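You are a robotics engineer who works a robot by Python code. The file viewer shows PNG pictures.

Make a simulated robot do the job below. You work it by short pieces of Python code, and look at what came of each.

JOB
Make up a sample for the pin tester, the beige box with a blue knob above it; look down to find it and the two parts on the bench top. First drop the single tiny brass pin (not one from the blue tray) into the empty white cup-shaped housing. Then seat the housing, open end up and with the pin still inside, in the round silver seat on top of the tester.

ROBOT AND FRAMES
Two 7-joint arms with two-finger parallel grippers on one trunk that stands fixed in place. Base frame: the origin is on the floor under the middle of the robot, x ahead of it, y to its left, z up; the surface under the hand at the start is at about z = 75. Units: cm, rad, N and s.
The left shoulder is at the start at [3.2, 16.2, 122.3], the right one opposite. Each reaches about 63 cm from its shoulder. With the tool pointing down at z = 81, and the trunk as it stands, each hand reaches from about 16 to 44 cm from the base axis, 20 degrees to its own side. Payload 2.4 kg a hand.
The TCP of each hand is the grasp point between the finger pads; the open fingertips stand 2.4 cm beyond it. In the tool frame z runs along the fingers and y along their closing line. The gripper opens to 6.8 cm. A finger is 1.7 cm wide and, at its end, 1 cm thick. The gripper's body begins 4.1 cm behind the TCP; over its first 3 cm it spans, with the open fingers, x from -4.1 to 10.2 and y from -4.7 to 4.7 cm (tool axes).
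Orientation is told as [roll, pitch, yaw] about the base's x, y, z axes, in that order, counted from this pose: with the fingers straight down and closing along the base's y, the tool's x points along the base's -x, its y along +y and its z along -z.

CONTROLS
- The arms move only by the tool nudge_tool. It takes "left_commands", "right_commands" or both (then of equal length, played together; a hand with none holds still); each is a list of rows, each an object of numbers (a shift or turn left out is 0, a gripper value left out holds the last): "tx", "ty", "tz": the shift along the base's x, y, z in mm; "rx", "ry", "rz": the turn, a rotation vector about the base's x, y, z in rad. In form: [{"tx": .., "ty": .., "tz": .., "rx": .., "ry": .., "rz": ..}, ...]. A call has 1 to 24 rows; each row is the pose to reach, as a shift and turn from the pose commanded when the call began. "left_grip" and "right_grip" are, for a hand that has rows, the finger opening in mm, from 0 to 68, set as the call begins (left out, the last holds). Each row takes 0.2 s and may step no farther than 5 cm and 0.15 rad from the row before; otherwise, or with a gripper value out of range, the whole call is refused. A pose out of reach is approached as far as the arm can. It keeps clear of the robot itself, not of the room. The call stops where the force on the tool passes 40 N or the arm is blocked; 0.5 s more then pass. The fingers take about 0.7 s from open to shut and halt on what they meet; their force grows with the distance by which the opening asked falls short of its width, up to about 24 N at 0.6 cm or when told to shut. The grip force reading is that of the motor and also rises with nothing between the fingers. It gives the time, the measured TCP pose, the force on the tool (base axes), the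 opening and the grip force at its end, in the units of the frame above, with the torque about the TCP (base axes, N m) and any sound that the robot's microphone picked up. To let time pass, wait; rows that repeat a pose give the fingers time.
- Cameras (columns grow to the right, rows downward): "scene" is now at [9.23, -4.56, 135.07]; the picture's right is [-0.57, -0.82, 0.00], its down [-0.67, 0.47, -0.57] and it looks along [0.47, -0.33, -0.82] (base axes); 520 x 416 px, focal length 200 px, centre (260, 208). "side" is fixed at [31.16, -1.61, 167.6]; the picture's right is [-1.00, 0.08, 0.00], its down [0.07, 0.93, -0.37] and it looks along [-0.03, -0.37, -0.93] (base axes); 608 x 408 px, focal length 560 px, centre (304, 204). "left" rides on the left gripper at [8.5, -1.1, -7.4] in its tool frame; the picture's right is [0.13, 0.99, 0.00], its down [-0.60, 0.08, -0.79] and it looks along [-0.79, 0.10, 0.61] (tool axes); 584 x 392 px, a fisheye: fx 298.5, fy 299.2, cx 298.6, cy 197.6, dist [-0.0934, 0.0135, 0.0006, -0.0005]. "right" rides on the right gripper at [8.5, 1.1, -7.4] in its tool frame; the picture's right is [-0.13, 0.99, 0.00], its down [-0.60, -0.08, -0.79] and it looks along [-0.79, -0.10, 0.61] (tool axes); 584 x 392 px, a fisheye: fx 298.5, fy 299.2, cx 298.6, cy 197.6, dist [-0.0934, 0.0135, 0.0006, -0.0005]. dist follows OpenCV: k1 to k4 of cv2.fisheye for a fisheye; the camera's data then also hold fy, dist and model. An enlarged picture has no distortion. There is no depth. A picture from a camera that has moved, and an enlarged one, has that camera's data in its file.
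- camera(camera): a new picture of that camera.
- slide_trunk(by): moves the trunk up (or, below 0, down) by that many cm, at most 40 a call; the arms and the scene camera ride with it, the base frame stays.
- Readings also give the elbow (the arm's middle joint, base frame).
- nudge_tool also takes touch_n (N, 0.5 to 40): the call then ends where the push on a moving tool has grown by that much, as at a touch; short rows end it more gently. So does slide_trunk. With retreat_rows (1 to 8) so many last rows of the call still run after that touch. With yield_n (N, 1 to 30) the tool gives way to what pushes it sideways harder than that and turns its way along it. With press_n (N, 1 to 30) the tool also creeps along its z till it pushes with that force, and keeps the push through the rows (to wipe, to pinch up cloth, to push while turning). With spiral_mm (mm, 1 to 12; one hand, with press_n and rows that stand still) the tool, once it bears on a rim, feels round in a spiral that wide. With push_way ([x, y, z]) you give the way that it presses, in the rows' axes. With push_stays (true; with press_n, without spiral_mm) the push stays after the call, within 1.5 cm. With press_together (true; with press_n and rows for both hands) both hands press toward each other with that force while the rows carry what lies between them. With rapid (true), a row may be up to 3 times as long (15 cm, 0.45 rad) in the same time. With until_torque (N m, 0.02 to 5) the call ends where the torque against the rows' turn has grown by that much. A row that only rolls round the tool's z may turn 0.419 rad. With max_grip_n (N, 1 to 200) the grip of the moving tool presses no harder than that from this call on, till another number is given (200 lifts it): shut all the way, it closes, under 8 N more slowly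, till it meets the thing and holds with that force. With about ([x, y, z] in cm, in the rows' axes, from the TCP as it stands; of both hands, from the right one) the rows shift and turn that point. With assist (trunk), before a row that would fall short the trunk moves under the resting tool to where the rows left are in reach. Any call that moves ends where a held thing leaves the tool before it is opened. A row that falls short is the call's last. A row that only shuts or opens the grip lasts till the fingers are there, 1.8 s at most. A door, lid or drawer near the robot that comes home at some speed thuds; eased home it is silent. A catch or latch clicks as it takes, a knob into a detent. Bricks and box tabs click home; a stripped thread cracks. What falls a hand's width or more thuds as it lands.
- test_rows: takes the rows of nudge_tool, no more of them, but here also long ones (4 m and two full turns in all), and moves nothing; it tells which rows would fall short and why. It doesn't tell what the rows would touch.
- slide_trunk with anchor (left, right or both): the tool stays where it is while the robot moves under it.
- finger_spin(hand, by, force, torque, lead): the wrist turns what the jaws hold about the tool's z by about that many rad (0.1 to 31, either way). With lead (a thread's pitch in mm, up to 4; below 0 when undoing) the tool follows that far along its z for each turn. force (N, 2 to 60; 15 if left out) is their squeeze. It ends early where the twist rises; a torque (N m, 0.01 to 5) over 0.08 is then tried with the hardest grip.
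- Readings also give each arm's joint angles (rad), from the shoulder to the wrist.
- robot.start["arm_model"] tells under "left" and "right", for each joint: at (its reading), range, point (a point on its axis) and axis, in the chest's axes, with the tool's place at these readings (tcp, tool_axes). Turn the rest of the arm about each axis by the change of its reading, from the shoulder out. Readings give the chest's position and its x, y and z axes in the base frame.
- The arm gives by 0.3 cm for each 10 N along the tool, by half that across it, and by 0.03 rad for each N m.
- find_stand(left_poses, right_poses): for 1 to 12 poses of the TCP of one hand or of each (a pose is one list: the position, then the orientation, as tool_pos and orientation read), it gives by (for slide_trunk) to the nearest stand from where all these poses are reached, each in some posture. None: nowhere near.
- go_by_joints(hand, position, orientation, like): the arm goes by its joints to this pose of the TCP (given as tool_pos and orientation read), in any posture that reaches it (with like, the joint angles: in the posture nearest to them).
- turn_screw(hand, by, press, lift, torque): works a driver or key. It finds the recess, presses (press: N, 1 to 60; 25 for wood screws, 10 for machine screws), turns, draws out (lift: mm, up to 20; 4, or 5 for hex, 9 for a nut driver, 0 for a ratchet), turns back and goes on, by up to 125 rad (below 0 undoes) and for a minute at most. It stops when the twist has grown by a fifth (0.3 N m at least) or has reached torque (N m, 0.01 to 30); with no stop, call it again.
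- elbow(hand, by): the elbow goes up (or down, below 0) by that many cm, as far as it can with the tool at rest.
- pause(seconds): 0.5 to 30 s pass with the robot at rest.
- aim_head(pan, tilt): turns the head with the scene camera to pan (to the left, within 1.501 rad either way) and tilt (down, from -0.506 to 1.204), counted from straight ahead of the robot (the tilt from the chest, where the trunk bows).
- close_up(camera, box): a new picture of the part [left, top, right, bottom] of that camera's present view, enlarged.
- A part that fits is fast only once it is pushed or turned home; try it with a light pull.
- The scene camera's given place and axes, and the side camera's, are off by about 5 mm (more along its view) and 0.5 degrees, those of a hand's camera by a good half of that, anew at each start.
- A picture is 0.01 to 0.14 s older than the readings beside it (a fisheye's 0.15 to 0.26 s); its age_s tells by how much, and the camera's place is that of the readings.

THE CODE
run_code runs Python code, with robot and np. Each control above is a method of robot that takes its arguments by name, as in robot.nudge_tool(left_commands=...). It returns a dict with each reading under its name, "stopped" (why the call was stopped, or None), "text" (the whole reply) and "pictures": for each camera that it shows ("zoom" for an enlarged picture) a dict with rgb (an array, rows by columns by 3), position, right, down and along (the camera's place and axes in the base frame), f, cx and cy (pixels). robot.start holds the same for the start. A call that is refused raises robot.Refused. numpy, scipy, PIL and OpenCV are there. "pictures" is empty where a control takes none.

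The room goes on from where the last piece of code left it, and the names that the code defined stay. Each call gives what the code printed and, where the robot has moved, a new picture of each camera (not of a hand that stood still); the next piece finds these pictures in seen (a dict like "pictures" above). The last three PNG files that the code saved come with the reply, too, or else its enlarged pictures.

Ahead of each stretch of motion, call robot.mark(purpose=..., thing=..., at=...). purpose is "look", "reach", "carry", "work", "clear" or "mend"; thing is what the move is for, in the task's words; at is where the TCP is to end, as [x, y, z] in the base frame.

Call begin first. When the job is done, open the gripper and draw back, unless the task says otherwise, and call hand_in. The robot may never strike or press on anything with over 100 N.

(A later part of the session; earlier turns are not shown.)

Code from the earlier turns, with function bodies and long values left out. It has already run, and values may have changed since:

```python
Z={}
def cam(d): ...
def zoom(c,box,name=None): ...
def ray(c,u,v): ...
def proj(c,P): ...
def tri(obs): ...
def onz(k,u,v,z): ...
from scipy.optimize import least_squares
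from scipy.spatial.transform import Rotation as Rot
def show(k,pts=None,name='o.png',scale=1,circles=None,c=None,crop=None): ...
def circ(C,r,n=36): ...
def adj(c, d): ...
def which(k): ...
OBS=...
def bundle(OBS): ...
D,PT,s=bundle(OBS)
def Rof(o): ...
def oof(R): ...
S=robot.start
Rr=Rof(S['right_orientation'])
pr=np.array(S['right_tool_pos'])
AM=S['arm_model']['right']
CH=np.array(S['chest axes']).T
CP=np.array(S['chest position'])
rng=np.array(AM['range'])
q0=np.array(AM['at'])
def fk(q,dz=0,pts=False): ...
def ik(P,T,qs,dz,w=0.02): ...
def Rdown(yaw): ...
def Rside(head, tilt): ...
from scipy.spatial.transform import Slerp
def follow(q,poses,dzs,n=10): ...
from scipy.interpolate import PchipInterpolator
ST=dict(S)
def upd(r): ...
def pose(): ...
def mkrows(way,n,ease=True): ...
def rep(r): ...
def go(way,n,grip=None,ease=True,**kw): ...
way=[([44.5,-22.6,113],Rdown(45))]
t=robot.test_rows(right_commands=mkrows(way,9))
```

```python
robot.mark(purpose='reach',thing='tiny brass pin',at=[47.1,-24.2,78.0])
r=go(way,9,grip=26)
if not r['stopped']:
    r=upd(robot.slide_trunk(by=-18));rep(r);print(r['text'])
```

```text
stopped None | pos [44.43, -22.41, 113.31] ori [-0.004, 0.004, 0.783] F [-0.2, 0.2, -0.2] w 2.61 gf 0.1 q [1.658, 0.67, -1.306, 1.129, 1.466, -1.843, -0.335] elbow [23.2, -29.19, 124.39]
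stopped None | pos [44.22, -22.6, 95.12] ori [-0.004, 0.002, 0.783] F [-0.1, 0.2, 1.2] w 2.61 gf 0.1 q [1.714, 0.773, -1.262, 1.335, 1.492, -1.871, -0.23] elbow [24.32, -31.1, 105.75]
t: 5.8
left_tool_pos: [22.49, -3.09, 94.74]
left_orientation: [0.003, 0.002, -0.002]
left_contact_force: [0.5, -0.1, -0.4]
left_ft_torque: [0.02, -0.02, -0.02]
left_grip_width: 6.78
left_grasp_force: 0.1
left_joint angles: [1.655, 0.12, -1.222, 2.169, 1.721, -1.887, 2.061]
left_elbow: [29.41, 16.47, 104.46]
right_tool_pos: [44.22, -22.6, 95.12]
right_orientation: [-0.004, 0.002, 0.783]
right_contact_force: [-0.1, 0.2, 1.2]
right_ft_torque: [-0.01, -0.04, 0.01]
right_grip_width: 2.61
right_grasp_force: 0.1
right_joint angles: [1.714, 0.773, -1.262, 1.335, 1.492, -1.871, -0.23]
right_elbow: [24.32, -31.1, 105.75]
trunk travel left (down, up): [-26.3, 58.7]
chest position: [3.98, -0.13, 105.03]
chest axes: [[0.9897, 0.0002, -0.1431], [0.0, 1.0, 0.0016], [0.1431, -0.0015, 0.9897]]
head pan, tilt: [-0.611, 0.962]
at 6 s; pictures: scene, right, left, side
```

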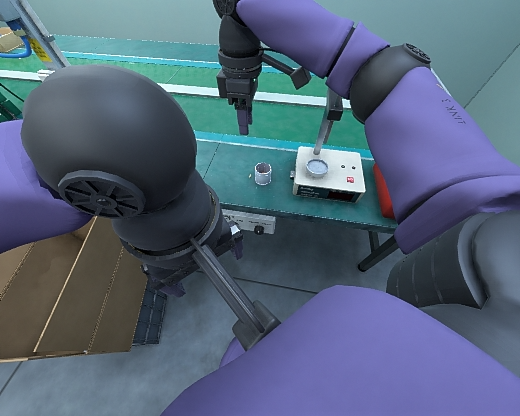

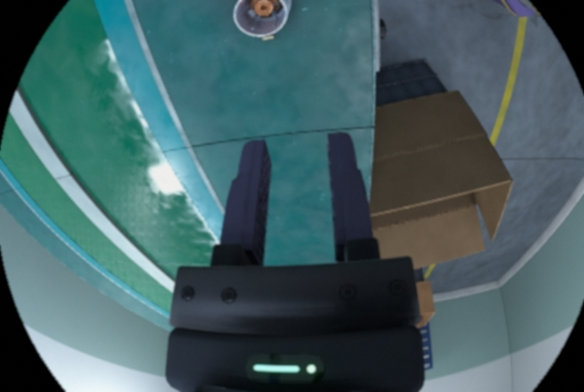

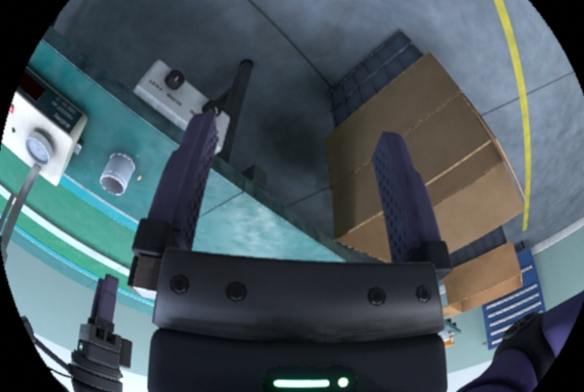

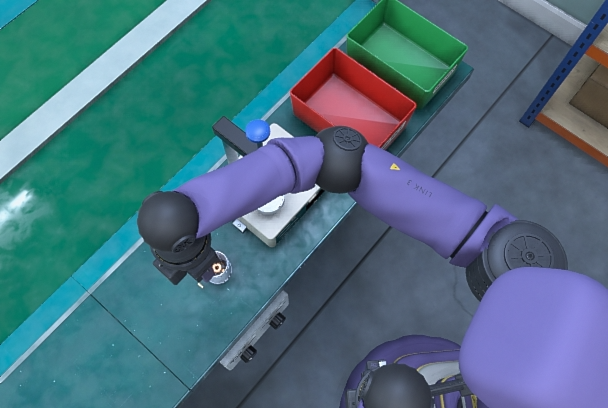

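```python
CH=np.array(ST['chest axes']).T; CP=np.array(ST['chest position'])
print(fk(np.array(ST['right_joint angles']),0,True))
POSE={}
zoom('right',[225,0,305,55],'r4');POSE['r4']=pose()
zoom('scene',[240,155,285,192],'c5')
zoom('left',[90,145,155,205],'l3')
for k in ['r4','c5','l3']: print(cam(Z[k]))
print(proj(adj(Z['r4'],D[2]),[PT['pin'],PT['rim'],PT['hub']]))
print(proj(adj(Z['c5'],D[1]),[PT['pin'],PT['rim'],PT['scr']]))
print(proj(adj(Z['l3'],D[3]),[PT['pin'],PT['rim'],PT['scr']]))
```

```text
(array([ 43.813, -22.199,  95.503]), array([[-0.711, -0.703,  0.005],
       [-0.703,  0.711, -0.004],
       [-0.001, -0.007, -1.   ]]), array([[  5.5  ,  -9.96 , 104.835],
       [  5.493, -16.07 , 104.833],
       [ 10.637, -21.081, 104.853],
       [ 24.368, -30.977, 105.705],
       [ 31.523, -29.638, 107.633],
       [ 43.729, -22.127, 112.108],
       [ 43.758, -22.157, 106.61 ]]))
{'position': array([ 37.47, -27.7 , 102.68]), 'right': array([-0.607,  0.794, -0.002]), 'down': array([0.482, 0.371, 0.793]), 'along': array([ 0.631,  0.481, -0.609]), 'f': 1687.4, 'cx': 538.6, 'cy': 1460.2, 'age_s': 0.257}
{'position': array([ 12.33,  -4.43, 117.49]), 'right': array([-0.574, -0.819,  0.002]), 'down': array([-0.675,  0.472, -0.568]), 'along': array([ 0.464, -0.327, -0.823]), 'f': 2254.8, 'cx': 231.9, 'cy': 595.9, 'age_s': 0.051}
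{'position': array([ 13.84,  -4.23, 102.09]), 'right': array([-0.129,  0.992,  0.004]), 'down': array([0.606, 0.076, 0.792]), 'along': array([ 0.785,  0.105, -0.611]), 'f': 1528.8, 'cx': 1402.7, 'cy': 443.7, 'age_s': 0.219}
[[334.709 414.973]
 [270.091 188.407]
 [287.1   131.093]]
[[118.227 232.276]
 [264.177 145.86 ]
 [187.947 366.547]]
[[466.479 344.055]
 [241.246 382.99 ]
 [445.228 214.962]]
at 6 s; pictures: 027_zoom.png, 028_zoom.png, 029_zoom.png
```

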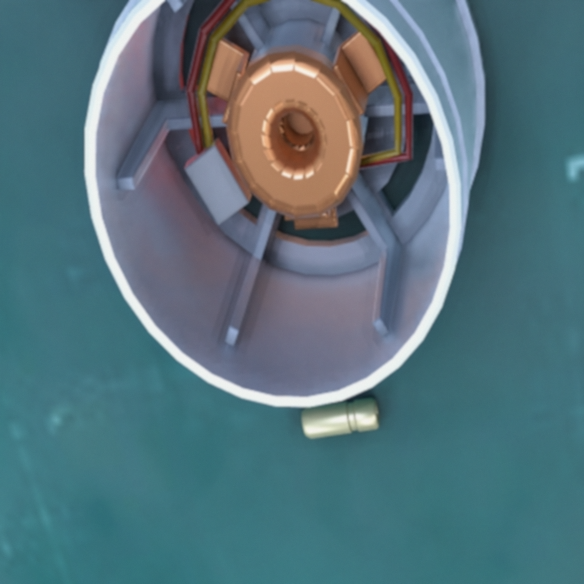

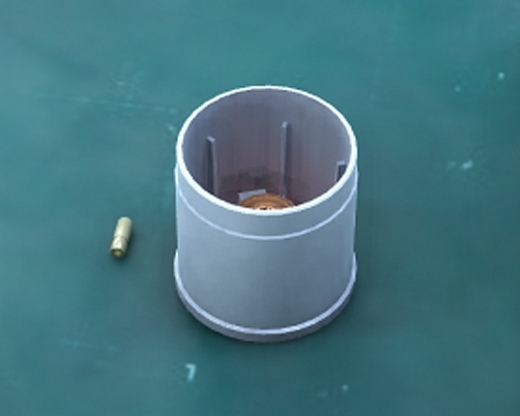

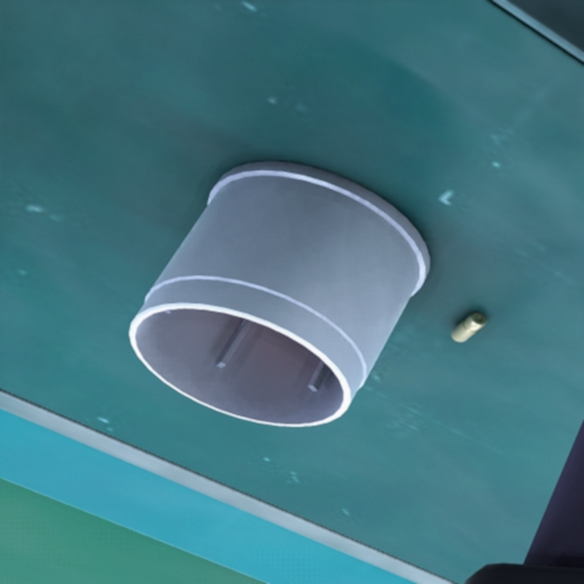

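```python
OBS['pin']+=[('r4',341,418),('c5',121,237),('l3',469,327)]
OBS['rim']+=[('c5',266,150),('l3',240,365)]
OBS['hub']+=[('r4',293,137)]
OBS['scr']+=[('c5',190,372),('l3',447,198)]
D,PT,s=bundle(OBS)
print(D);print(PT);print(s.fun[24:].round(1))
c=adj(Z['r4'],D[2]);a=onz(c,303,424,PT['pin'][2]);b=onz(c,379,413,PT['pin'][2]);print(a,b,np.linalg.norm(a-b),np.degrees(np.arctan2(*(b-a)[1::-1])))
def segd(a,b,P):
    t=np.clip((P-a)@(b-a)/((b-a)@(b-a)),0,1);return np.linalg.norm(P-a-t[:,None]*(b-a),axis=1)
pl=np.array([34.6,-36.75]);u=np.array([.705,-.709]);v=np.array([.709,.705])
OBST=np.vstack([circ([*pl,104.4],1.6),[[*(pl+u*a+v*b),z] for a in np.linspace(-1.25,9,8) for b in(-1.25,1.25) for z in (95.4,97)],[[*pl,z] for z in np.arange(89.3,104,1)]])
def clear(q):
    J=fk(q,0,True)[2]
    return round(min(segd(J[4],J[5],OBST).min()-3.2,segd(J[3],J[4],OBST).min()-3.8),1)
def follow(q,poses,n=8):
    P,T=fk(q)
    for j,(P1,T1) in enumerate(poses):
        sl=Slerp([0,1],Rot.from_matrix([T,T1]));em=0;cm=99
        for f in np.linspace(0,1,n+1)[1:]:
            q,e=ik(P+(np.array(P1)-P)*f,sl(f).as_matrix(),q,0);em=max(em,e);cm=min(cm,clear(q))
        P,T=np.array(P1),T1
        print(np.round(P1,1),q.round(2),'err',round(em,2),'clear',cm,clear(q),'elbow',fk(q,0,True)[2][3].round(1))
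    return q
q=np.array(ST['right_joint angles']);print(clear(q))
follow(q,[([46.9,-24.2,83],Rdown(45)),([46.9,-24.2,77.9],Rdown(45)),([46.9,-24.2,83.5],Rdown(45)),([43.9,-26.7,82.5],Rdown(45)),([41,-23,84],Rside(-35,45)),([43.2,-26.2,78.8],Rside(-35,66)),([30,-32,86],Rside(-35,66)),([33.9,-36.2,85.3],Rside(-35,66))]);
```

```text
[[-0.229  0.21  -0.767 -0.     0.001  0.003]
 [-0.26   0.596 -0.623  0.001 -0.008 -0.001]
 [-0.128 -0.482 -0.638  0.004 -0.002 -0.003]
 [ 0.213  0.279  0.241  0.006  0.001 -0.003]]
{'pin': array([ 47.112, -24.438,  74.864]), 'rim': array([ 44.006, -26.837,  79.099]), 'hub': array([ 44.046, -26.848,  76.868]), 'seat': array([ 34.576, -36.914,  81.298]), 'seatrim': array([ 34.556, -36.93 ,  81.724]), 'plunger': array([ 34.578, -36.959,  88.83 ]), 'knob': array([ 34.534, -37.039, 104.198]), 'green': array([ 31.702, -43.962,  80.052]), 'red': array([ 29.757, -45.822,  80.175]), 'scr': array([ 42.492, -23.478,  74.661]), 'clip': array([ 40.102, -34.321,  76.011])}
[-0.2  0.6 -0.3 -0.2 -0.5 -0.9 -0.4 -0.6 -0.6  0.7 -0.3  1.4  0.3 -0.4
  0.3 -0.2 -0.5 -0.6 -0.   0.2 -0.   0.5  1.1  0.9 -0.3 -0.4  0.2  0.5
  0.1  0.4  0.2 -0.  -0.4 -0.3 -0.1 -0.2  0.3 -0.5  0.2 -0.   0.2  0.5
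  0.1  0.6 -0.5 -0.3  0.  -0.3  0.3 -0.7 -0.2  0.6  0.7  0.1 -0.   0.3
  0.5 -0.2 -0.1 -0.  -0.2  0.1  0.3  0.2  0.7 -0.2 -0.1 -0.3 -0.1  0.5
  0.4 -0.4  0.   0.1 -0.5 -0.4 -0.4 -0.6 -0.5 -0.7 -0.3 -0.2  0.2  0.6
 -0.1  0.5  0.4 -0.2 -0.1 -0. ]
[ 47.544 -24.818  74.864] [ 46.721 -23.994  74.864] 1.1647402562047964 134.97420725421424
3.2
[ 46.9 -24.2  83. ] [ 1.47  0.68 -1.34  1.04  1.38 -1.54 -0.44] err 0.0 clear 2.0 3.0 elbow [ 25.3 -29.2 100.7]
[ 46.9 -24.2  77.9] [ 1.38  0.63 -1.36  0.93  1.35 -1.42 -0.49] err 0.0 clear 2.7 3.0 elbow [ 25.4 -28.   98.5]
[ 46.9 -24.2  83.5] [ 1.48  0.68 -1.34  1.05  1.38 -1.56 -0.44] err 0.0 clear 2.7 3.1 elbow [ 25.3 -29.2 100.9]
[ 43.9 -26.7  82.5] [ 1.42  0.86 -1.34  1.26  1.39 -1.53 -0.4 ] err 0.0 clear 1.7 1.7 elbow [ 22.5 -32.5 100.5]
[ 41 -23  84] [ 1.57  0.99 -1.8   2.1   0.55 -1.52 -1.25] err 0.0 clear 2.7 6.8 elbow [ 20.6 -34.6 102. ]
[ 43.2 -26.2  78.8] [ 1.36  0.89 -1.97  1.85 -0.01 -1.5  -1.  ] err 0.0 clear 6.6 6.9 elbow [ 21.1 -33.1  98.1]
[ 30 -32  86] [ 0.05  1.54 -0.7   2.49 -0.27 -1.52 -1.14] err 1.1 clear 7.2 15.9 elbow [  7.3 -39.9 102.2]
[ 33.9 -36.2  85.3] [ 0.    1.61 -0.56  2.31 -0.16 -1.29 -1.12] err 0.54 clear 11.8 11.8 elbow [  7.6 -40.  104.1]
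at 6 s; pictures: none, as the robot has not moved
```

```python
POSE['rf']=(pr,Rr)
zoom('right',[225,120,385,230],'rf2');POSE['rf2']=pose()
for k,w in [('rf',6.79),('rf2',2.61)]:
    p,R=POSE[k]
    pts=np.array([[.85,-w/2,2.4],[.85,w/2,2.4],[-.85,-w/2,2.4],[-.85,w/2,2.4]])@R.T+p
    print(k,'nom',proj(Z[k],pts).round(1).tolist());print(k,'adj',proj(adj(Z[k],D[2]),pts).round(1).tolist())
    print(R.T@(Z[k]['position']-p),R.T@(adj(Z[k],D[2])['position']-p))
zoom('scene',[215,85,280,145],'c6')
zoom('left',[75,265,140,345],'l4')
p,R=pose();w=2.61
pts=np.array([[.85,-w/2,2.4],[.85,w/2+1,2.4],[-.85,-w/2,2.4],[-.85,w/2+1,2.4]])@R.T+p
print(proj(adj(Z['c6'],D[1]),pts),proj(adj(Z['l4'],D[3]),pts))
```

```text
rf nom [[133.3, 157.6], [442.2, 124.5], [155.8, 211.3], [434.6, 184.4]]
rf adj [[147.0, 185.9], [440.7, 156.9], [167.1, 234.8], [433.6, 211.1]]
[ 8.574  0.819 -7.543] [ 9.383  0.795 -7.549]
rf2 nom [[146.3, 111.5], [365.0, 87.7], [174.9, 214.8], [372.1, 195.5]]
rf2 adj [[165.1, 166.5], [372.9, 145.6], [190.4, 260.2], [378.9, 243.2]]
[ 8.397  1.116 -7.548] [ 9.206  1.093 -7.552]
[[288.808 277.973]
 [263.46  350.311]
 [234.502 272.384]
 [206.589 344.119]] [[337.475 109.236]
 [389.853  79.848]
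 [405.179 124.961]
 [459.794  97.751]]
at 6 s; pictures: 030_zoom.png, 031_zoom.png, 032_zoom.png
```

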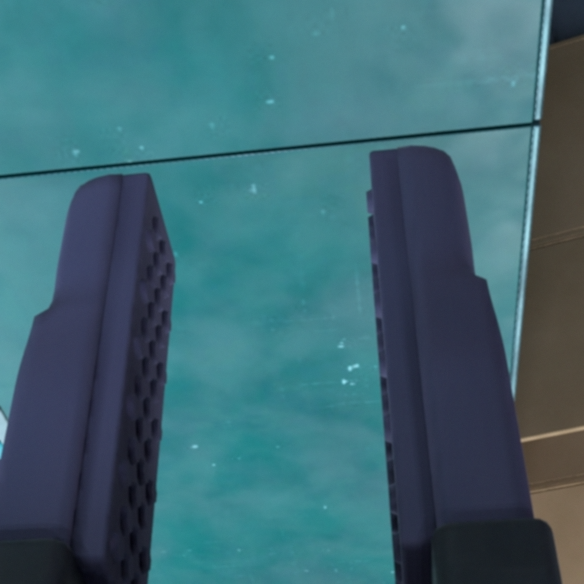

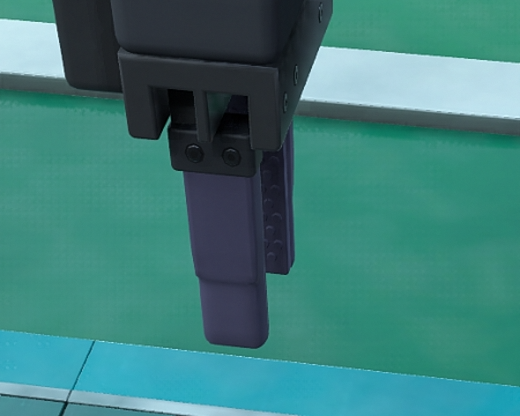

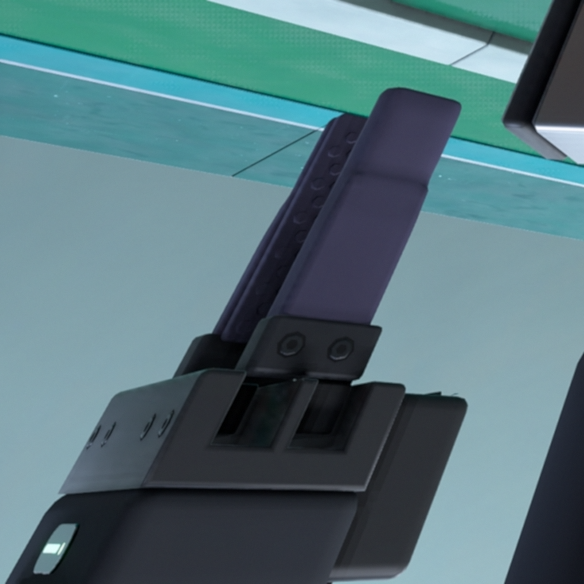

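```python
print(cam(Z['rf2']))
# nominal right camera in the tool frame
A_=np.mean([POSE[k][1].T@np.c_[Z[k]['right'],Z[k]['down'],Z[k]['along']] for k in ['rf','rf2']],0)
U,_,Vt=np.linalg.svd(A_);AT=U@Vt;print(AT.T)
CT=np.array([8.5,1.1,-7.45])
def handcam(k,d,p=np.zeros(3),R=np.eye(3)):
    c=dict(Z[k]) if isinstance(k,str) else dict(k)
    c['position']=p+R@CT;c['right'],c['down'],c['along']=(R@AT).T
    return adj(c,d)
VIEW={k:0 for k in Z}
for k in ['r4','c5','l3','rf2','c6','l4']: VIEW[k]=1
TP={0:(pr,Rr,Z['rf']),1:(*POSE['rf2'],Z['rf2'])}
FING=[('rf',6.79,1,-1,121,185),('rf',6.79,1,1,427,155),('rf',6.79,-1,-1,143,232),('rf',6.79,-1,1,421,203),
      ('rf2',2.61,1,-1,148,174),('rf2',2.61,1,1,371,152),('rf2',2.61,-1,-1,175,255)]
TOOLOBS={'sA':[('g1',102,288),('g2',205,334)],'sB':[('g1',116,295),('g2',229,332)],'sC':[('c6',194,153),('l4',340,349)],'sD':[('c6',232,157),('l4',291,344)]}
def bundle2(verbose=True):
    names=list(OBS);P0=np.array([PT[n] if n in PT else tri(OBS[n])[0] for n in names]);nv=len(TP)
    sig=np.array([[.35,.35,.6,.006,.006,.006]]*2+[[.25,.25,.35,.0035,.0035,.0035]]*2)
    def unpack(x):
        return x[:24].reshape(4,6),x[24:24+nv*18].reshape(nv,3,6),x[24+nv*18:30+nv*18],x[30+nv*18:].reshape(-1,3)
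    def tool(v,E):
        p,R,c=TP[v];Rc=np.c_[c['right'],c['down'],c['along']]@AT.T
        Rm=Rot.from_matrix([R,Rc]).mean().as_matrix();pm=(p+c['position']-Rm@CT)/2
        return pm+E[v,1,:3],Rot.from_rotvec(E[v,1,3:]).as_matrix()@Rm
    def getc(k,D,E):
        v=VIEW[k];w={'g1':1,'g2':0}.get(k,which(k))
        if w==0: return adj(Z[k],D[0])
        if w==2: return handcam(k,D[2],*tool(v,E))
        return adj(Z[k],D[w]+E[v,w-1])
    def res(x):
        D,E,G,P=unpack(x);r=[(D/sig).ravel(),(E/np.array([.1,.1,.1,.002,.002,.002])).ravel(),(G-[.83,.08,2.4,.48,4.55,-3.75])/[.05,.05,.05,.1,.2,.3]]
        cs={}
        def e(k,p,u,v,s=.04):
            if k not in cs: cs[k]=getc(k,D,E)
            c=cs[k];return (proj(c,p)[0]-[u,v])*((p-c['position'])@c['along'])/c['f']/s
        for n,p in zip(names,P):
            for k,u,v in OBS[n]: r.append(e(k,p,u,v))
        for k,w,sx,sy,u,v in FING:
            p,R=tool(VIEW[k],E);r.append(e(k,p+R@[sx*G[0],sy*(w/2+G[1]),G[2]],u,v,.03))
        for n,(sx,w) in dict(sA=(-1,6.79),sB=(1,6.79),sC=(-1,2.61),sD=(1,2.61)).items():
            for k,u,v in TOOLOBS[n]:
                p,R=tool(VIEW[k],E);r.append(e(k,p+R@[sx*G[3],G[4]+(w-6.79)/2,G[5]],u,v,.04))
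        return np.concatenate(r)
    s=least_squares(res,np.r_[D.ravel(),np.zeros(nv*18),[.83,.08,2.4,.48,4.55,-3.75],P0.ravel()],loss='soft_l1',f_scale=2)
    D2,E,G,P=unpack(s.x)
    if verbose: print(D2,'\nG',G,'\nE',E[:,1],'\nres',s.fun[30+nv*18:].round(1))
    return D2,dict(zip(names,P)),{v:tool(v,E) for v in TP},(lambda k:getc(k,D2,E))
D,PT,TT,GC=bundle2()
print(PT);print(TT)
```

```text
{'position': array([ 37.47, -27.7 , 102.68]), 'right': array([-0.607,  0.794, -0.002]), 'down': array([0.482, 0.371, 0.793]), 'along': array([ 0.631,  0.481, -0.609]), 'f': 1023.5, 'cx': 266.9, 'cy': 376.1, 'age_s': 0.257}
[[-0.13   0.992 -0.001]
 [-0.603 -0.08  -0.794]
 [-0.787 -0.102  0.608]]
[[-0.246  0.035  0.018 -0.004  0.     0.001]
 [-0.394  0.126 -0.158 -0.004 -0.008  0.003]
 [ 0.032 -0.38  -0.463  0.003 -0.002 -0.002]
 [-0.084  0.142  0.531 -0.001  0.002 -0.   ]] 
G [ 0.763  0.082  2.387  0.476  4.839 -3.526] 
E [[-0.095 -0.034 -0.012 -0.001  0.001  0.001]
 [ 0.017  0.012  0.02  -0.     0.    -0.   ]] 
res [-0.1  0.4 -0.3 -0.2 -0.1 -0.7 -0.2 -0.1 -0.4  0.2 -0.5  0.3  0.4 -0.5
  0.2  0.1  0.1  0.3 -0.2  0.   0.6  0.2  1.   0.6 -0.3 -0.6  0.2  0.8
  0.3  0.4  0.2  0.1 -0.4 -0.2 -0.  -0.3  0.2 -0.6  0.3  0.1  0.3  0.5
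 -0.   0.8 -0.5 -0.1  0.  -0.5  0.3 -0.8 -0.2  1.1  0.8  0.  -0.3  0.4
  0.4 -0.1 -0.4  0.2 -0.4 -0.2  0.   0.5  0.5 -0.1 -0.5 -0.1 -0.1  0.5
  0.1 -0.4 -0.   0.2 -0.5 -0.3  0.  -0.  -0.1 -0.5  0.  -0.4 -0.1 -0.3
 -0.2  0.6  0.5 -0.1 -0.1  0.   1.  -0.2 -0.1 -0.7 -0.1 -2.   0.4  0.8
  0.2  0.1 -0.1 -0.1 -0.9  1.8  0.  -0.9  0.1 -0.4 -0.4  0.8  0.  -0.1
  0.1  0.2 -0.  -0.3 -0.5 -0.2 -0.3 -0. ]
{'pin': array([ 46.977, -24.265,  75.294]), 'rim': array([ 43.924, -26.646,  79.438]), 'hub': array([ 43.96 , -26.651,  77.249]), 'seat': array([ 34.625, -36.635,  81.526]), 'seatrim': array([ 34.606, -36.652,  81.95 ]), 'plunger': array([ 34.62 , -36.679,  89.029]), 'knob': array([ 34.565, -36.759, 104.284]), 'green': array([ 31.813, -43.678,  80.118]), 'red': array([ 29.893, -45.546,  80.192]), 'scr': array([ 42.42 , -23.305,  75.104]), 'clip': array([ 40.09 , -34.069,  76.273])}
{0: (array([ 28.047, -32.526, 115.433]), array([[-1.   , -0.001, -0.003],
       [-0.001,  1.   , -0.002],
       [ 0.003, -0.002, -1.   ]])), 1: (array([ 44.268, -22.544,  95.19 ]), array([[-0.709, -0.705,  0.002],
       [-0.705,  0.709, -0.004],
       [ 0.002, -0.004, -1.   ]]))}
at 6 s; pictures: none, as the robot has not moved
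```

```python
CMD=[TT[1][0].copy(),Rdown(45)]
def pose_read(): return np.array(ST['right_tool_pos'],float),Rof(ST['right_orientation'])
def pose(): return CMD[0].copy(),CMD[1].copy()
def go(way,n,grip=None,ease=True,**kw):
    rows=mkrows(way,n,ease)
    if grip is not None: kw['right_grip']=grip
    r=upd(robot.nudge_tool(right_commands=rows,**kw));rep(r)
    if r['stopped']: CMD[0]=pose_read()[0];CMD[1]=way[-1][1] if np.allclose(way[-1][1],CMD[1]) else pose_read()[1]
    else: CMD[0]=np.array(way[-1][0],float);CMD[1]=way[-1][1]
    return r
way=[([46.9,-24.05,87],Rdown(45)),([47.1,-24.15,79.2],Rdown(45))]
print(robot.test_rows(right_commands=mkrows(way,9))['text'])
r=go(way,9)
print(clear(np.array(ST['right_joint angles'])),r['text'])
zoom('right',[215,40,385,210],'r5')
zoom('scene',[228,145,288,195],'c7')
zoom('left',[90,145,165,215],'l5')
```

```text
every row is in reach
stopped None | pos [47.04, -24.06, 79.05] ori [-0.002, 0.004, 0.782] F [-0.2, 0.4, 0.1] w 2.61 gf 0.1 q [1.379, 0.654, -1.316, 1.016, 1.318, -1.471, -0.442] elbow [24.95, -28.73, 98.94]
2.9 t: 8.7
left_tool_pos: [22.57, -3.12, 94.76]
left_orientation: [0.003, 0.004, 0.0]
left_contact_force: [-0.2, 0.2, 0.0]
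left_ft_torque: [0.05, -0.01, -0.01]
left_grip_width: 6.78
left_grasp_force: 0.1
left_joint angles: [1.655, 0.12, -1.223, 2.166, 1.719, -1.887, 2.059]
left_elbow: [29.34, 16.93, 104.42]
right_tool_pos: [47.04, -24.06, 79.05]
right_orientation: [-0.002, 0.004, 0.782]
right_contact_force: [-0.2, 0.4, 0.1]
right_ft_torque: [0.02, -0.03, 0.0]
right_grip_width: 2.61
right_grasp_force: 0.1
right_joint angles: [1.379, 0.654, -1.316, 1.016, 1.318, -1.471, -0.442]
right_elbow: [24.95, -28.73, 98.94]
right joints allow a turn about the tool's z of: [3.491, -2.443]
trunk travel left (down, up): [-26.3, 58.7]
chest position: [4.01, -0.13, 105.03]
chest axes: [[0.9897, 0.0002, -0.1434], [0.0, 1.0, 0.0016], [0.1434, -0.0015, 0.9897]]
head pan, tilt: [-0.611, 0.962]
at 9 s; pictures: scene, right, side, 035_zoom.png, 036_zoom.png, 037_zoom.png
```

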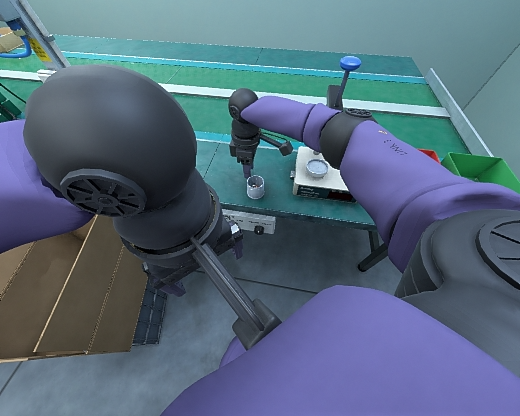

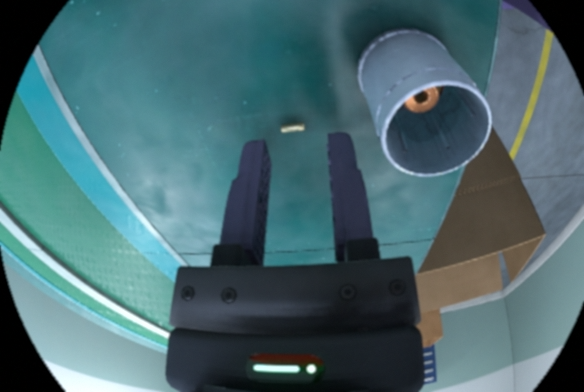

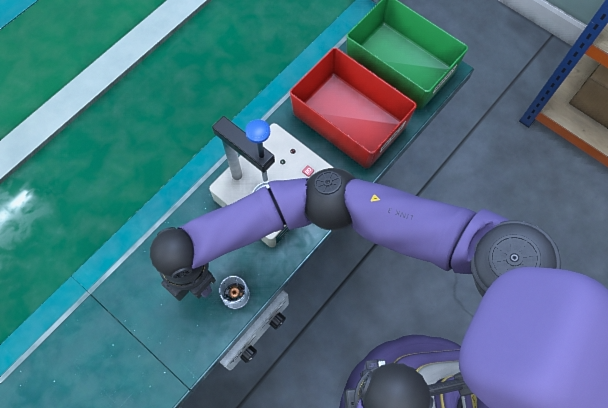

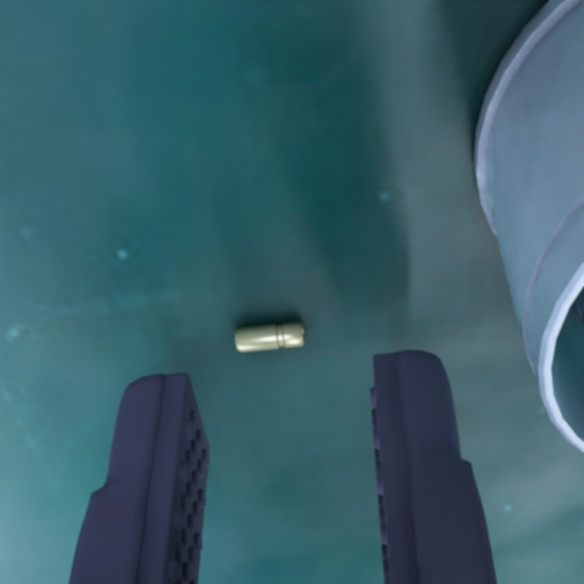

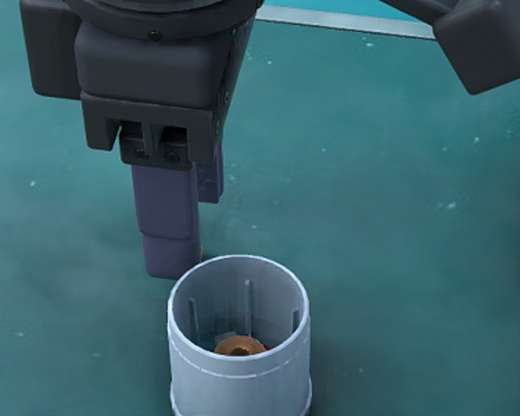

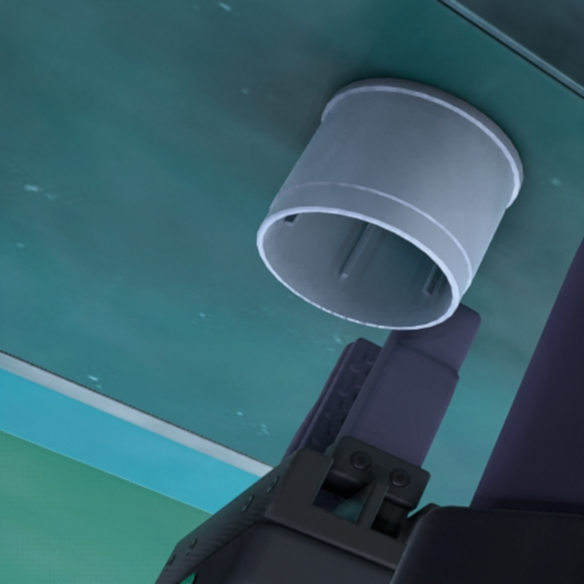

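```python
zoom('side',[195,260,275,325],'s4')
zoom('right',[345,15,505,190],'r6')
zoom('scene',[235,168,277,205],'c8')
for k in ['s4','r6','c8','r5']: print(cam(Z[k]))
```

```text
{'position': array([ 31.16,  -1.61, 167.6 ]), 'right': array([-0.997,  0.078,  0.   ]), 'down': array([ 0.072,  0.927, -0.367]), 'along': array([-0.029, -0.366, -0.93 ]), 'f': 3518.1, 'cx': 737.1, 'cy': -351.5, 'age_s': 0.07}
{'position': array([ 40.28, -29.32,  86.53]), 'right': array([-0.607,  0.795, -0.003]), 'down': array([0.483, 0.372, 0.793]), 'along': array([ 0.631,  0.479, -0.61 ]), 'f': 574.1, 'cx': -90.3, 'cy': 596.7, 'age_s': 0.229}
{'position': array([ 12.36,  -4.43, 117.48]), 'right': array([-0.574, -0.819,  0.002]), 'down': array([-0.675,  0.472, -0.567]), 'along': array([ 0.464, -0.327, -0.824]), 'f': 2254.8, 'cx': 305.0, 'cy': 449.7, 'age_s': 0.023}
{'position': array([ 40.28, -29.32,  86.53]), 'right': array([-0.607,  0.795, -0.003]), 'down': array([0.483, 0.372, 0.793]), 'along': array([ 0.631,  0.479, -0.61 ]), 'f': 860.4, 'cx': 286.5, 'cy': 543.7, 'age_s': 0.229}
at 9 s; pictures: 039_zoom.png, 040_zoom.png, 041_zoom.png
```

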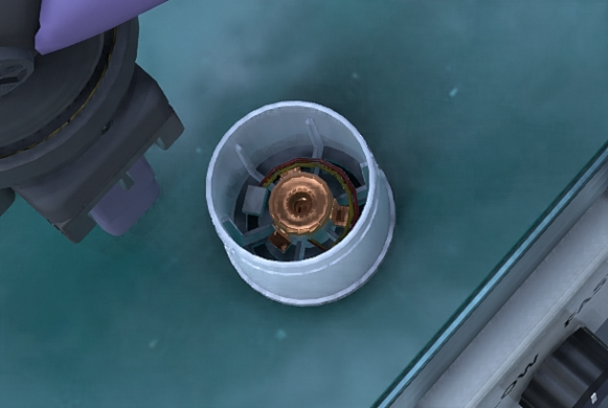

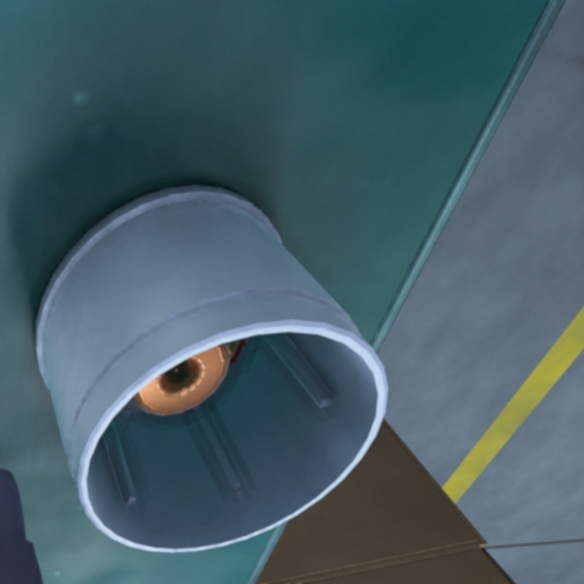

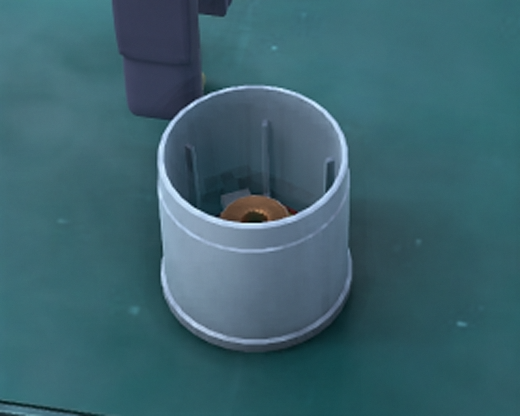

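```python
for k in ['r5','c7','l5','s4','r6','c8']: VIEW[k]=2
TP[2]=(*pose_read(),Z['r5'])
OBS['pin']+=[('r5',270,337)]
OBS['rim2']=[('s4',291,183),('c8',253.5,156),('l5',357,268),('c7',238,308)]
OBS['hub2']=[('s4',302,202),('c8',255,213),('r6',180,372)]
OBS['scr']+=[('c8',134,311),('s4',281,335)]
OBS['scr2']=[('s4',453,93),('c8',462,323),('l5',225,7),('s1',547,249),('c2',355,390),('c5',345,388),('l3',249,7),('l1',306,78),('r2',251,57)]
OBS['scr2']=[o for o in OBS['scr2'] if o[0] in('l5','l3','l1','c8','s4')]
FING+=[('r5',2.61,1,-1,187,373),('r5',2.61,1,1,374,355),('r5',2.61,-1,-1,209,444)]
bak=OBS['scr'];OBS['scr']=bak[:-2]
del OBS['scr2']
D,PT,TT,GC=bundle2()
print(PT);print(TT[2])
p,R=TT[2];print('pin in tool',R.T@(PT['pin']-p),'housing',R.T@(PT['rim2']-p))
```

```text
[[-0.222  0.051  0.022 -0.003 -0.001  0.002]
 [-0.403  0.143 -0.127 -0.004 -0.008  0.003]
 [ 0.046 -0.379 -0.48   0.003 -0.003 -0.003]
 [-0.078  0.082  0.581 -0.001  0.001 -0.   ]] 
G [ 0.762  0.083  2.385  0.476  4.832 -3.524] 
E [[-0.062 -0.055 -0.015 -0.001  0.001  0.   ]
 [ 0.067 -0.03   0.012 -0.001 -0.    -0.   ]
 [-0.07   0.06   0.021  0.     0.    -0.   ]] 
res [-0.   0.6 -0.4 -0.2 -0.1 -0.6 -0.3 -0.2 -0.5  0.1 -0.6  0.4  0.  -0.1
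  0.4 -0.4  0.3  0.1  0.   0.4 -0.2  0.   0.6  0.2  1.   0.6 -0.2 -0.5
  0.3  0.7  0.3  0.4  0.   0.1 -0.4 -0.2 -0.  -0.3  0.2 -0.6  0.3  0.2
  0.3  0.5 -0.1  0.8 -0.4 -0.1  0.  -0.5  0.3 -0.8 -0.2  1.2  0.7 -0.1
 -0.3  0.4  0.4 -0.2 -0.4  0.2 -0.4 -0.2  0.   0.5  0.5 -0.2 -0.4 -0.1
 -0.1  0.5  0.1 -0.4  0.   0.3 -0.5 -0.3 -0.  -0.  -0.2 -0.5  0.  -0.5
 -0.1 -0.3 -0.2  0.6  0.5 -0.2 -0.1  0.   0.1  0.1 -0.1  0.2  0.2 -0.2
  0.2 -0.6 -0.5 -0.6 -0.1  0.6  0.3  0.2  1.2 -0.4 -0.2 -0.7  0.1 -2.3
  0.4  0.7  0.3 -0.1 -0.1 -0.2 -0.8  1.6  0.1  0.3 -0.1 -0.  -0.6  0.4
  0.  -0.9  0.1 -0.4 -0.4  0.9  0.  -0.1  0.2  0.2 -0.  -0.3 -0.4 -0.2
 -0.3  0. ]
{'pin': array([ 47.073, -24.333,  75.245]), 'rim': array([ 44.014, -26.717,  79.387]), 'hub': array([ 44.049, -26.721,  77.202]), 'seat': array([ 34.704, -36.717,  81.469]), 'seatrim': array([ 34.685, -36.733,  81.894]), 'plunger': array([ 34.689, -36.749,  88.992]), 'knob': array([ 34.615, -36.804, 104.28 ]), 'green': array([ 31.891, -43.778,  80.046]), 'red': array([ 29.968, -45.65 ,  80.116]), 'scr': array([ 42.516, -23.376,  75.038]), 'clip': array([ 40.184, -34.156,  76.205]), 'rim2': array([ 41.283, -22.4  ,  79.085]), 'hub2': array([ 41.257, -22.368,  77.126])}
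(array([ 46.993, -24.042,  79.074]), array([[-0.71 , -0.705, -0.   ],
       [-0.705,  0.71 , -0.005],
       [ 0.003, -0.003, -1.   ]]))
pin in tool [ 0.136 -0.251  3.83 ] housing [ 2.895  5.188 -0.017]
at 9 s; pictures: none, as the robot has not moved
```

```python
robot.mark(purpose='reach',thing='tiny brass pin',at=[47.07,-24.33,77.5])
rows=[dict(tx=0.4,ty=-1.4,tz=-4),dict(tx=0.8,ty=-2.7,tz=-9),dict(tx=0.8,ty=-2.7,tz=-12)]+[dict(tx=0.8,ty=-2.7,tz=-z) for z in np.arange(13,21.1,0.8)]
r=upd(robot.nudge_tool(right_commands=rows,touch_n=2.0));rep(r);print(r['text'])
zoom('right',[245,105,355,200],'r7')
zoom('scene',[232,160,268,190],'c9')
```

```text
stopped stopped in row 12 (right hand): the force on the tool changed by as much as was asked; the commanded pose now lies on the row's line, as far along as the tool got | pos [47.25, -24.47, 77.41] ori [-0.002, 0.004, 0.783] F [-0.8, -1.2, 1.4] w 2.61 gf 0.2 q [1.349, 0.627, -1.316, 0.939, 1.309, -1.428, -0.487] elbow [25.15, -28.3, 97.91]
t: 11.6
left_tool_pos: [22.57, -3.12, 94.76]
left_orientation: [0.003, 0.004, 0.0]
left_contact_force: [0.0, 0.4, 0.0]
left_ft_torque: [-0.03, -0.02, -0.04]
left_grip_width: 6.78
left_grasp_force: 0.0
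left_joint angles: [1.655, 0.12, -1.223, 2.164, 1.717, -1.887, 2.058]
left_elbow: [29.34, 16.93, 104.42]
right_tool_pos: [47.25, -24.47, 77.41]
right_orientation: [-0.002, 0.004, 0.783]
right_contact_force: [-0.8, -1.2, 1.4]
right_ft_torque: [0.03, 0.04, 0.0]
right_grip_width: 2.61
right_grasp_force: 0.2
right_joint angles: [1.349, 0.627, -1.316, 0.939, 1.309, -1.428, -0.487]
right_elbow: [25.15, -28.3, 97.91]
right joints allow a turn about the tool's z of: [3.491, -2.443]
trunk travel left (down, up): [-26.3, 58.7]
chest position: [3.98, -0.13, 105.03]
chest axes: [[0.9897, 0.0002, -0.1432], [0.0, 1.0, 0.0015], [0.1432, -0.0015, 0.9897]]
head pan, tilt: [-0.611, 0.962]
stopped in row 12 (right hand): the force on the tool changed by as much as was asked; the commanded pose now lies on the row's line, as far along as the tool got
at 12 s; pictures: scene, right, side, 043_zoom.png, 044_zoom.png
```

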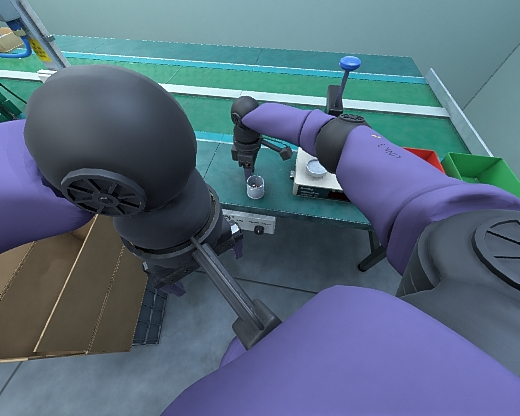

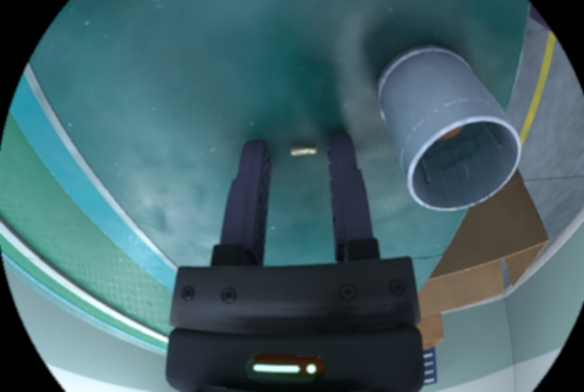

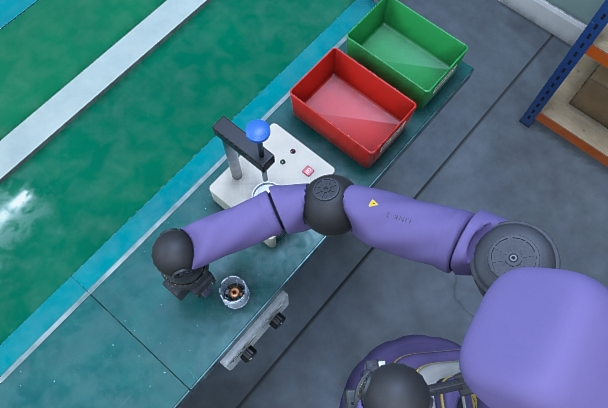

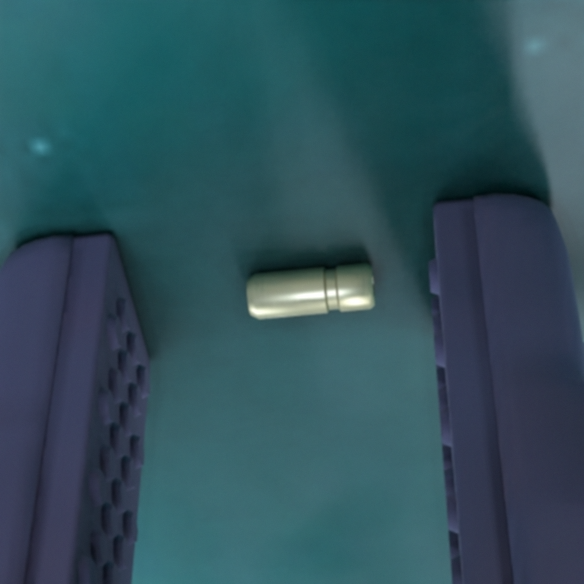

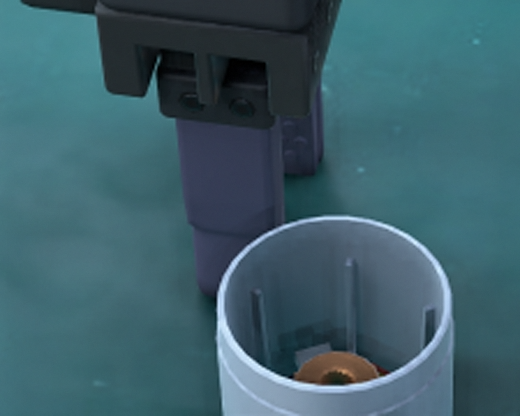

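```python
r=upd(robot.nudge_tool(right_commands=[dict(tx=-0.7,ty=0.7,tz=0.2)],right_grip=0,max_grip_n=8));rep(r)
zoom('right',[265,115,335,180],'r8')
```

```text
stopped None | pos [47.09, -24.38, 77.41] ori [-0.004, 0.002, 0.783] F [0.5, 0.0, 1.8] w 1.02 gf 9.2 q [1.346, 0.637, -1.314, 0.963, 1.307, -1.428, -0.475] elbow [25.2, -28.18, 98.13]
at 13 s; pictures: scene, right, side, 047_zoom.png
```

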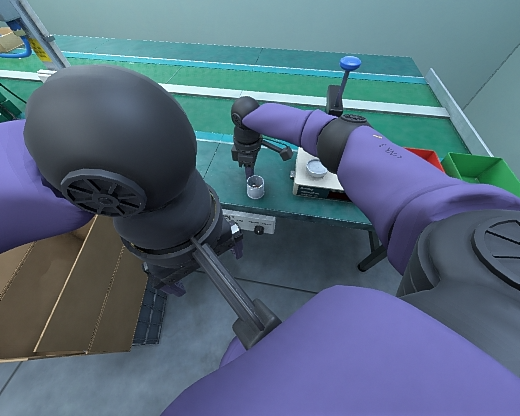

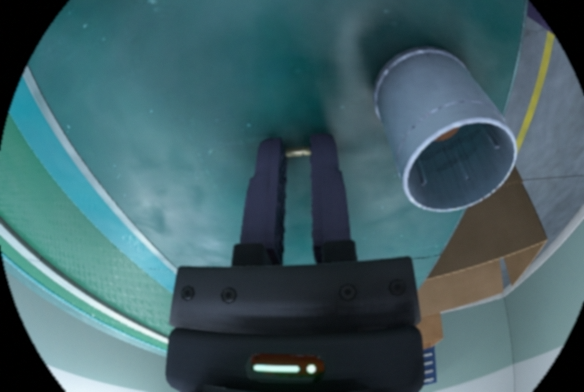

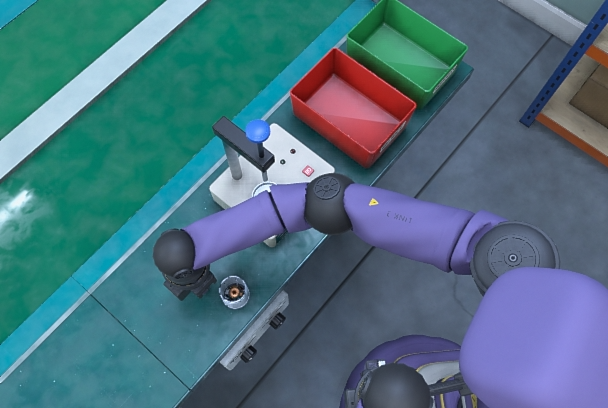

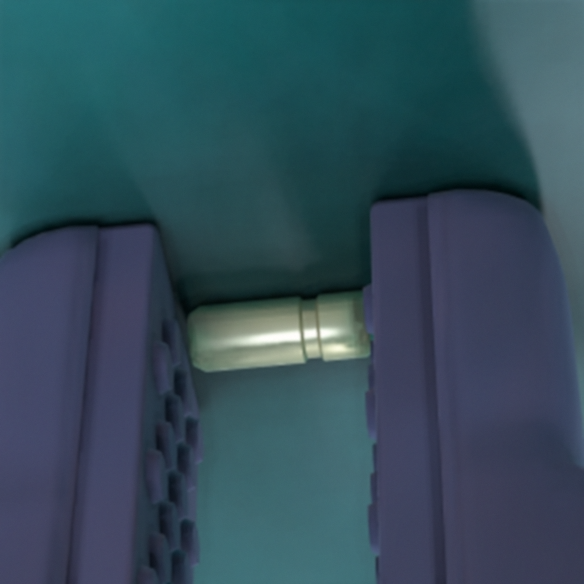

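```python
CMD[0]=np.array([47.07,-24.33,77.41]);CMD[1]=Rdown(45)
robot.mark(purpose='carry',thing='tiny brass pin',at=[41.27,-22.39,82.1])
way=[([47.05,-24.33,80.5],Rdown(45)),([46.2,-24.0,83.0],Rdown(49)),([43.5,-23.1,83.6],Rdown(60)),([41.27,-22.39,82.6],Rdown(70))]
print(robot.test_rows(right_commands=mkrows(way,12))['text'])
r=go(way,12)
print(clear(np.array(ST['right_joint angles'])))
zoom('right',[215,55,385,225],'r9')
zoom('scene',[235,160,280,205],'c10')
zoom('left',[110,125,190,205],'l6')
```

```text
every row is in reach
stopped None | pos [41.24, -22.44, 82.89] ori [-0.001, 0.0, 1.222] F [-0.9, 0.4, -0.3] w 1.03 gf 9.6 q [1.363, 0.901, -1.274, 1.571, 1.354, -1.588, -0.585] elbow [21.83, -33.43, 99.7]
3.5
at 16 s; pictures: scene, right, side, 051_zoom.png, 052_zoom.png, 053_zoom.png
```

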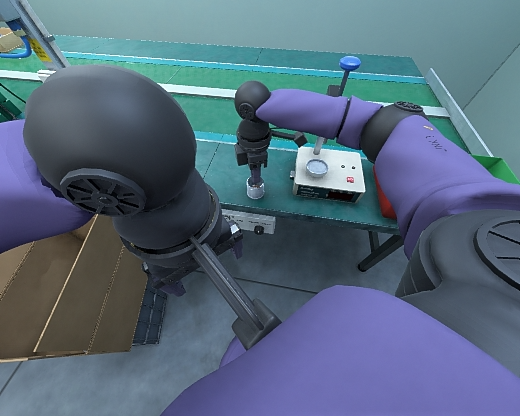

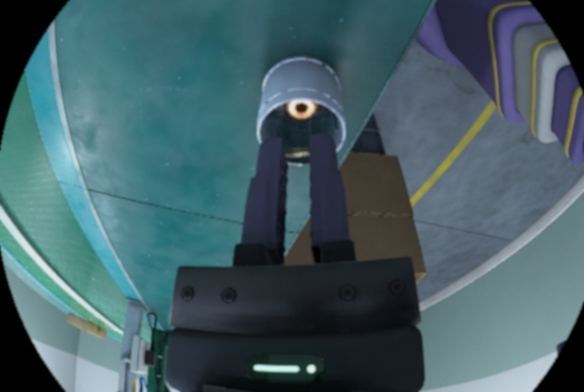

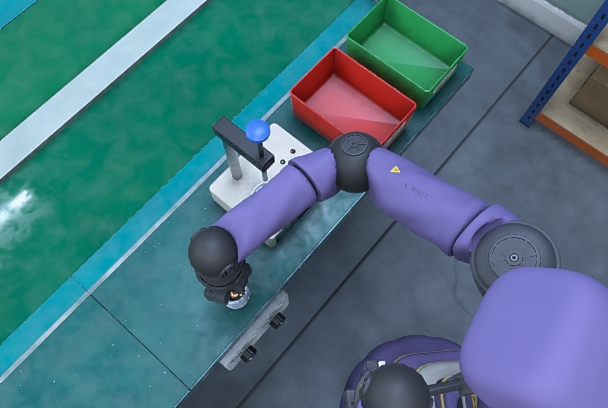

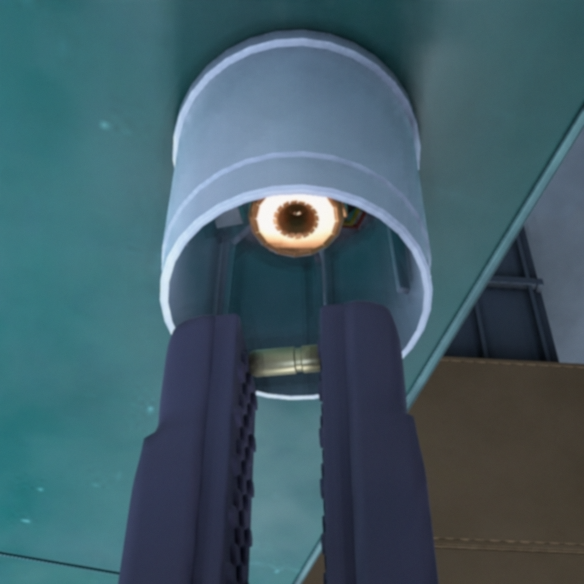

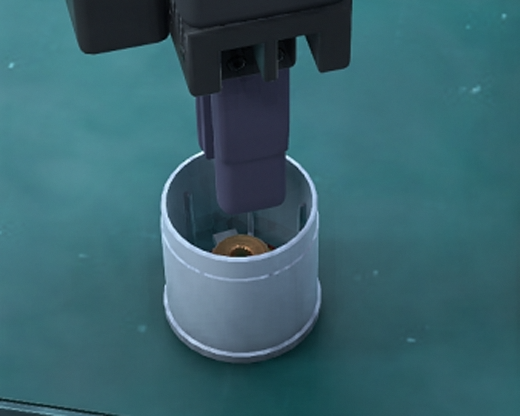

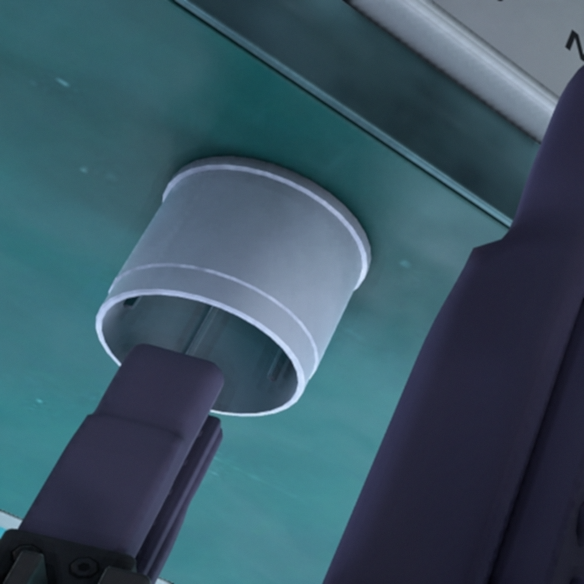

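```python
from scipy.ndimage import map_coordinates, gaussian_filter
def fitcirc(c,px,r,x0,nrm=np.array([0,0,1.]),free_r=False,fix_z=None):
    rs=[ray(c,u,v) for u,v in px]
    def res(x):
        C=np.array(x[:3]);
        if fix_z is not None: C[2]=fix_z
        return [np.linalg.norm(o+d*((C-o)@nrm)/(d@nrm)-C)-(x[3] if free_r else r) for o,d in rs]
    s=least_squares(res,np.r_[x0,r],loss='soft_l1',f_scale=.02)
    if fix_z is not None: s.x[2]=fix_z
    return s.x,np.round(s.fun,2)
p,R=pose()
c=handcam('r9',D[2],p,R)
px=[(164.5,290),(174,255),(215,211),(290,190),(370,208),(413,247),(427.5,290),(407,350),(290,397),(170,322)]
print(fitcirc(c,px,2.09,[41.3,-22.4,79.3]))
print(fitcirc(c,px,2.09,[41.3,-22.4,79.3],free_r=True,fix_z=79.33))
print(p, onz(c,284,361,p[2]-2.2))
```

```text
(array([ 41.214, -22.17 ,  79.029,   2.09 ]), array([-0.  ,  0.  ,  0.02,  0.  , -0.01, -0.01, -0.  ,  0.01,  0.  ,
       -0.01]))
(array([ 41.099, -22.398,  79.33 ,   2.033]), array([-0.  ,  0.  ,  0.02,  0.  , -0.  , -0.01, -0.  ,  0.01,  0.  ,
       -0.01]))
[ 41.27 -22.39  82.6 ] [ 41.328 -22.347  80.4  ]
at 16 s; pictures: none, as the robot has not moved
```

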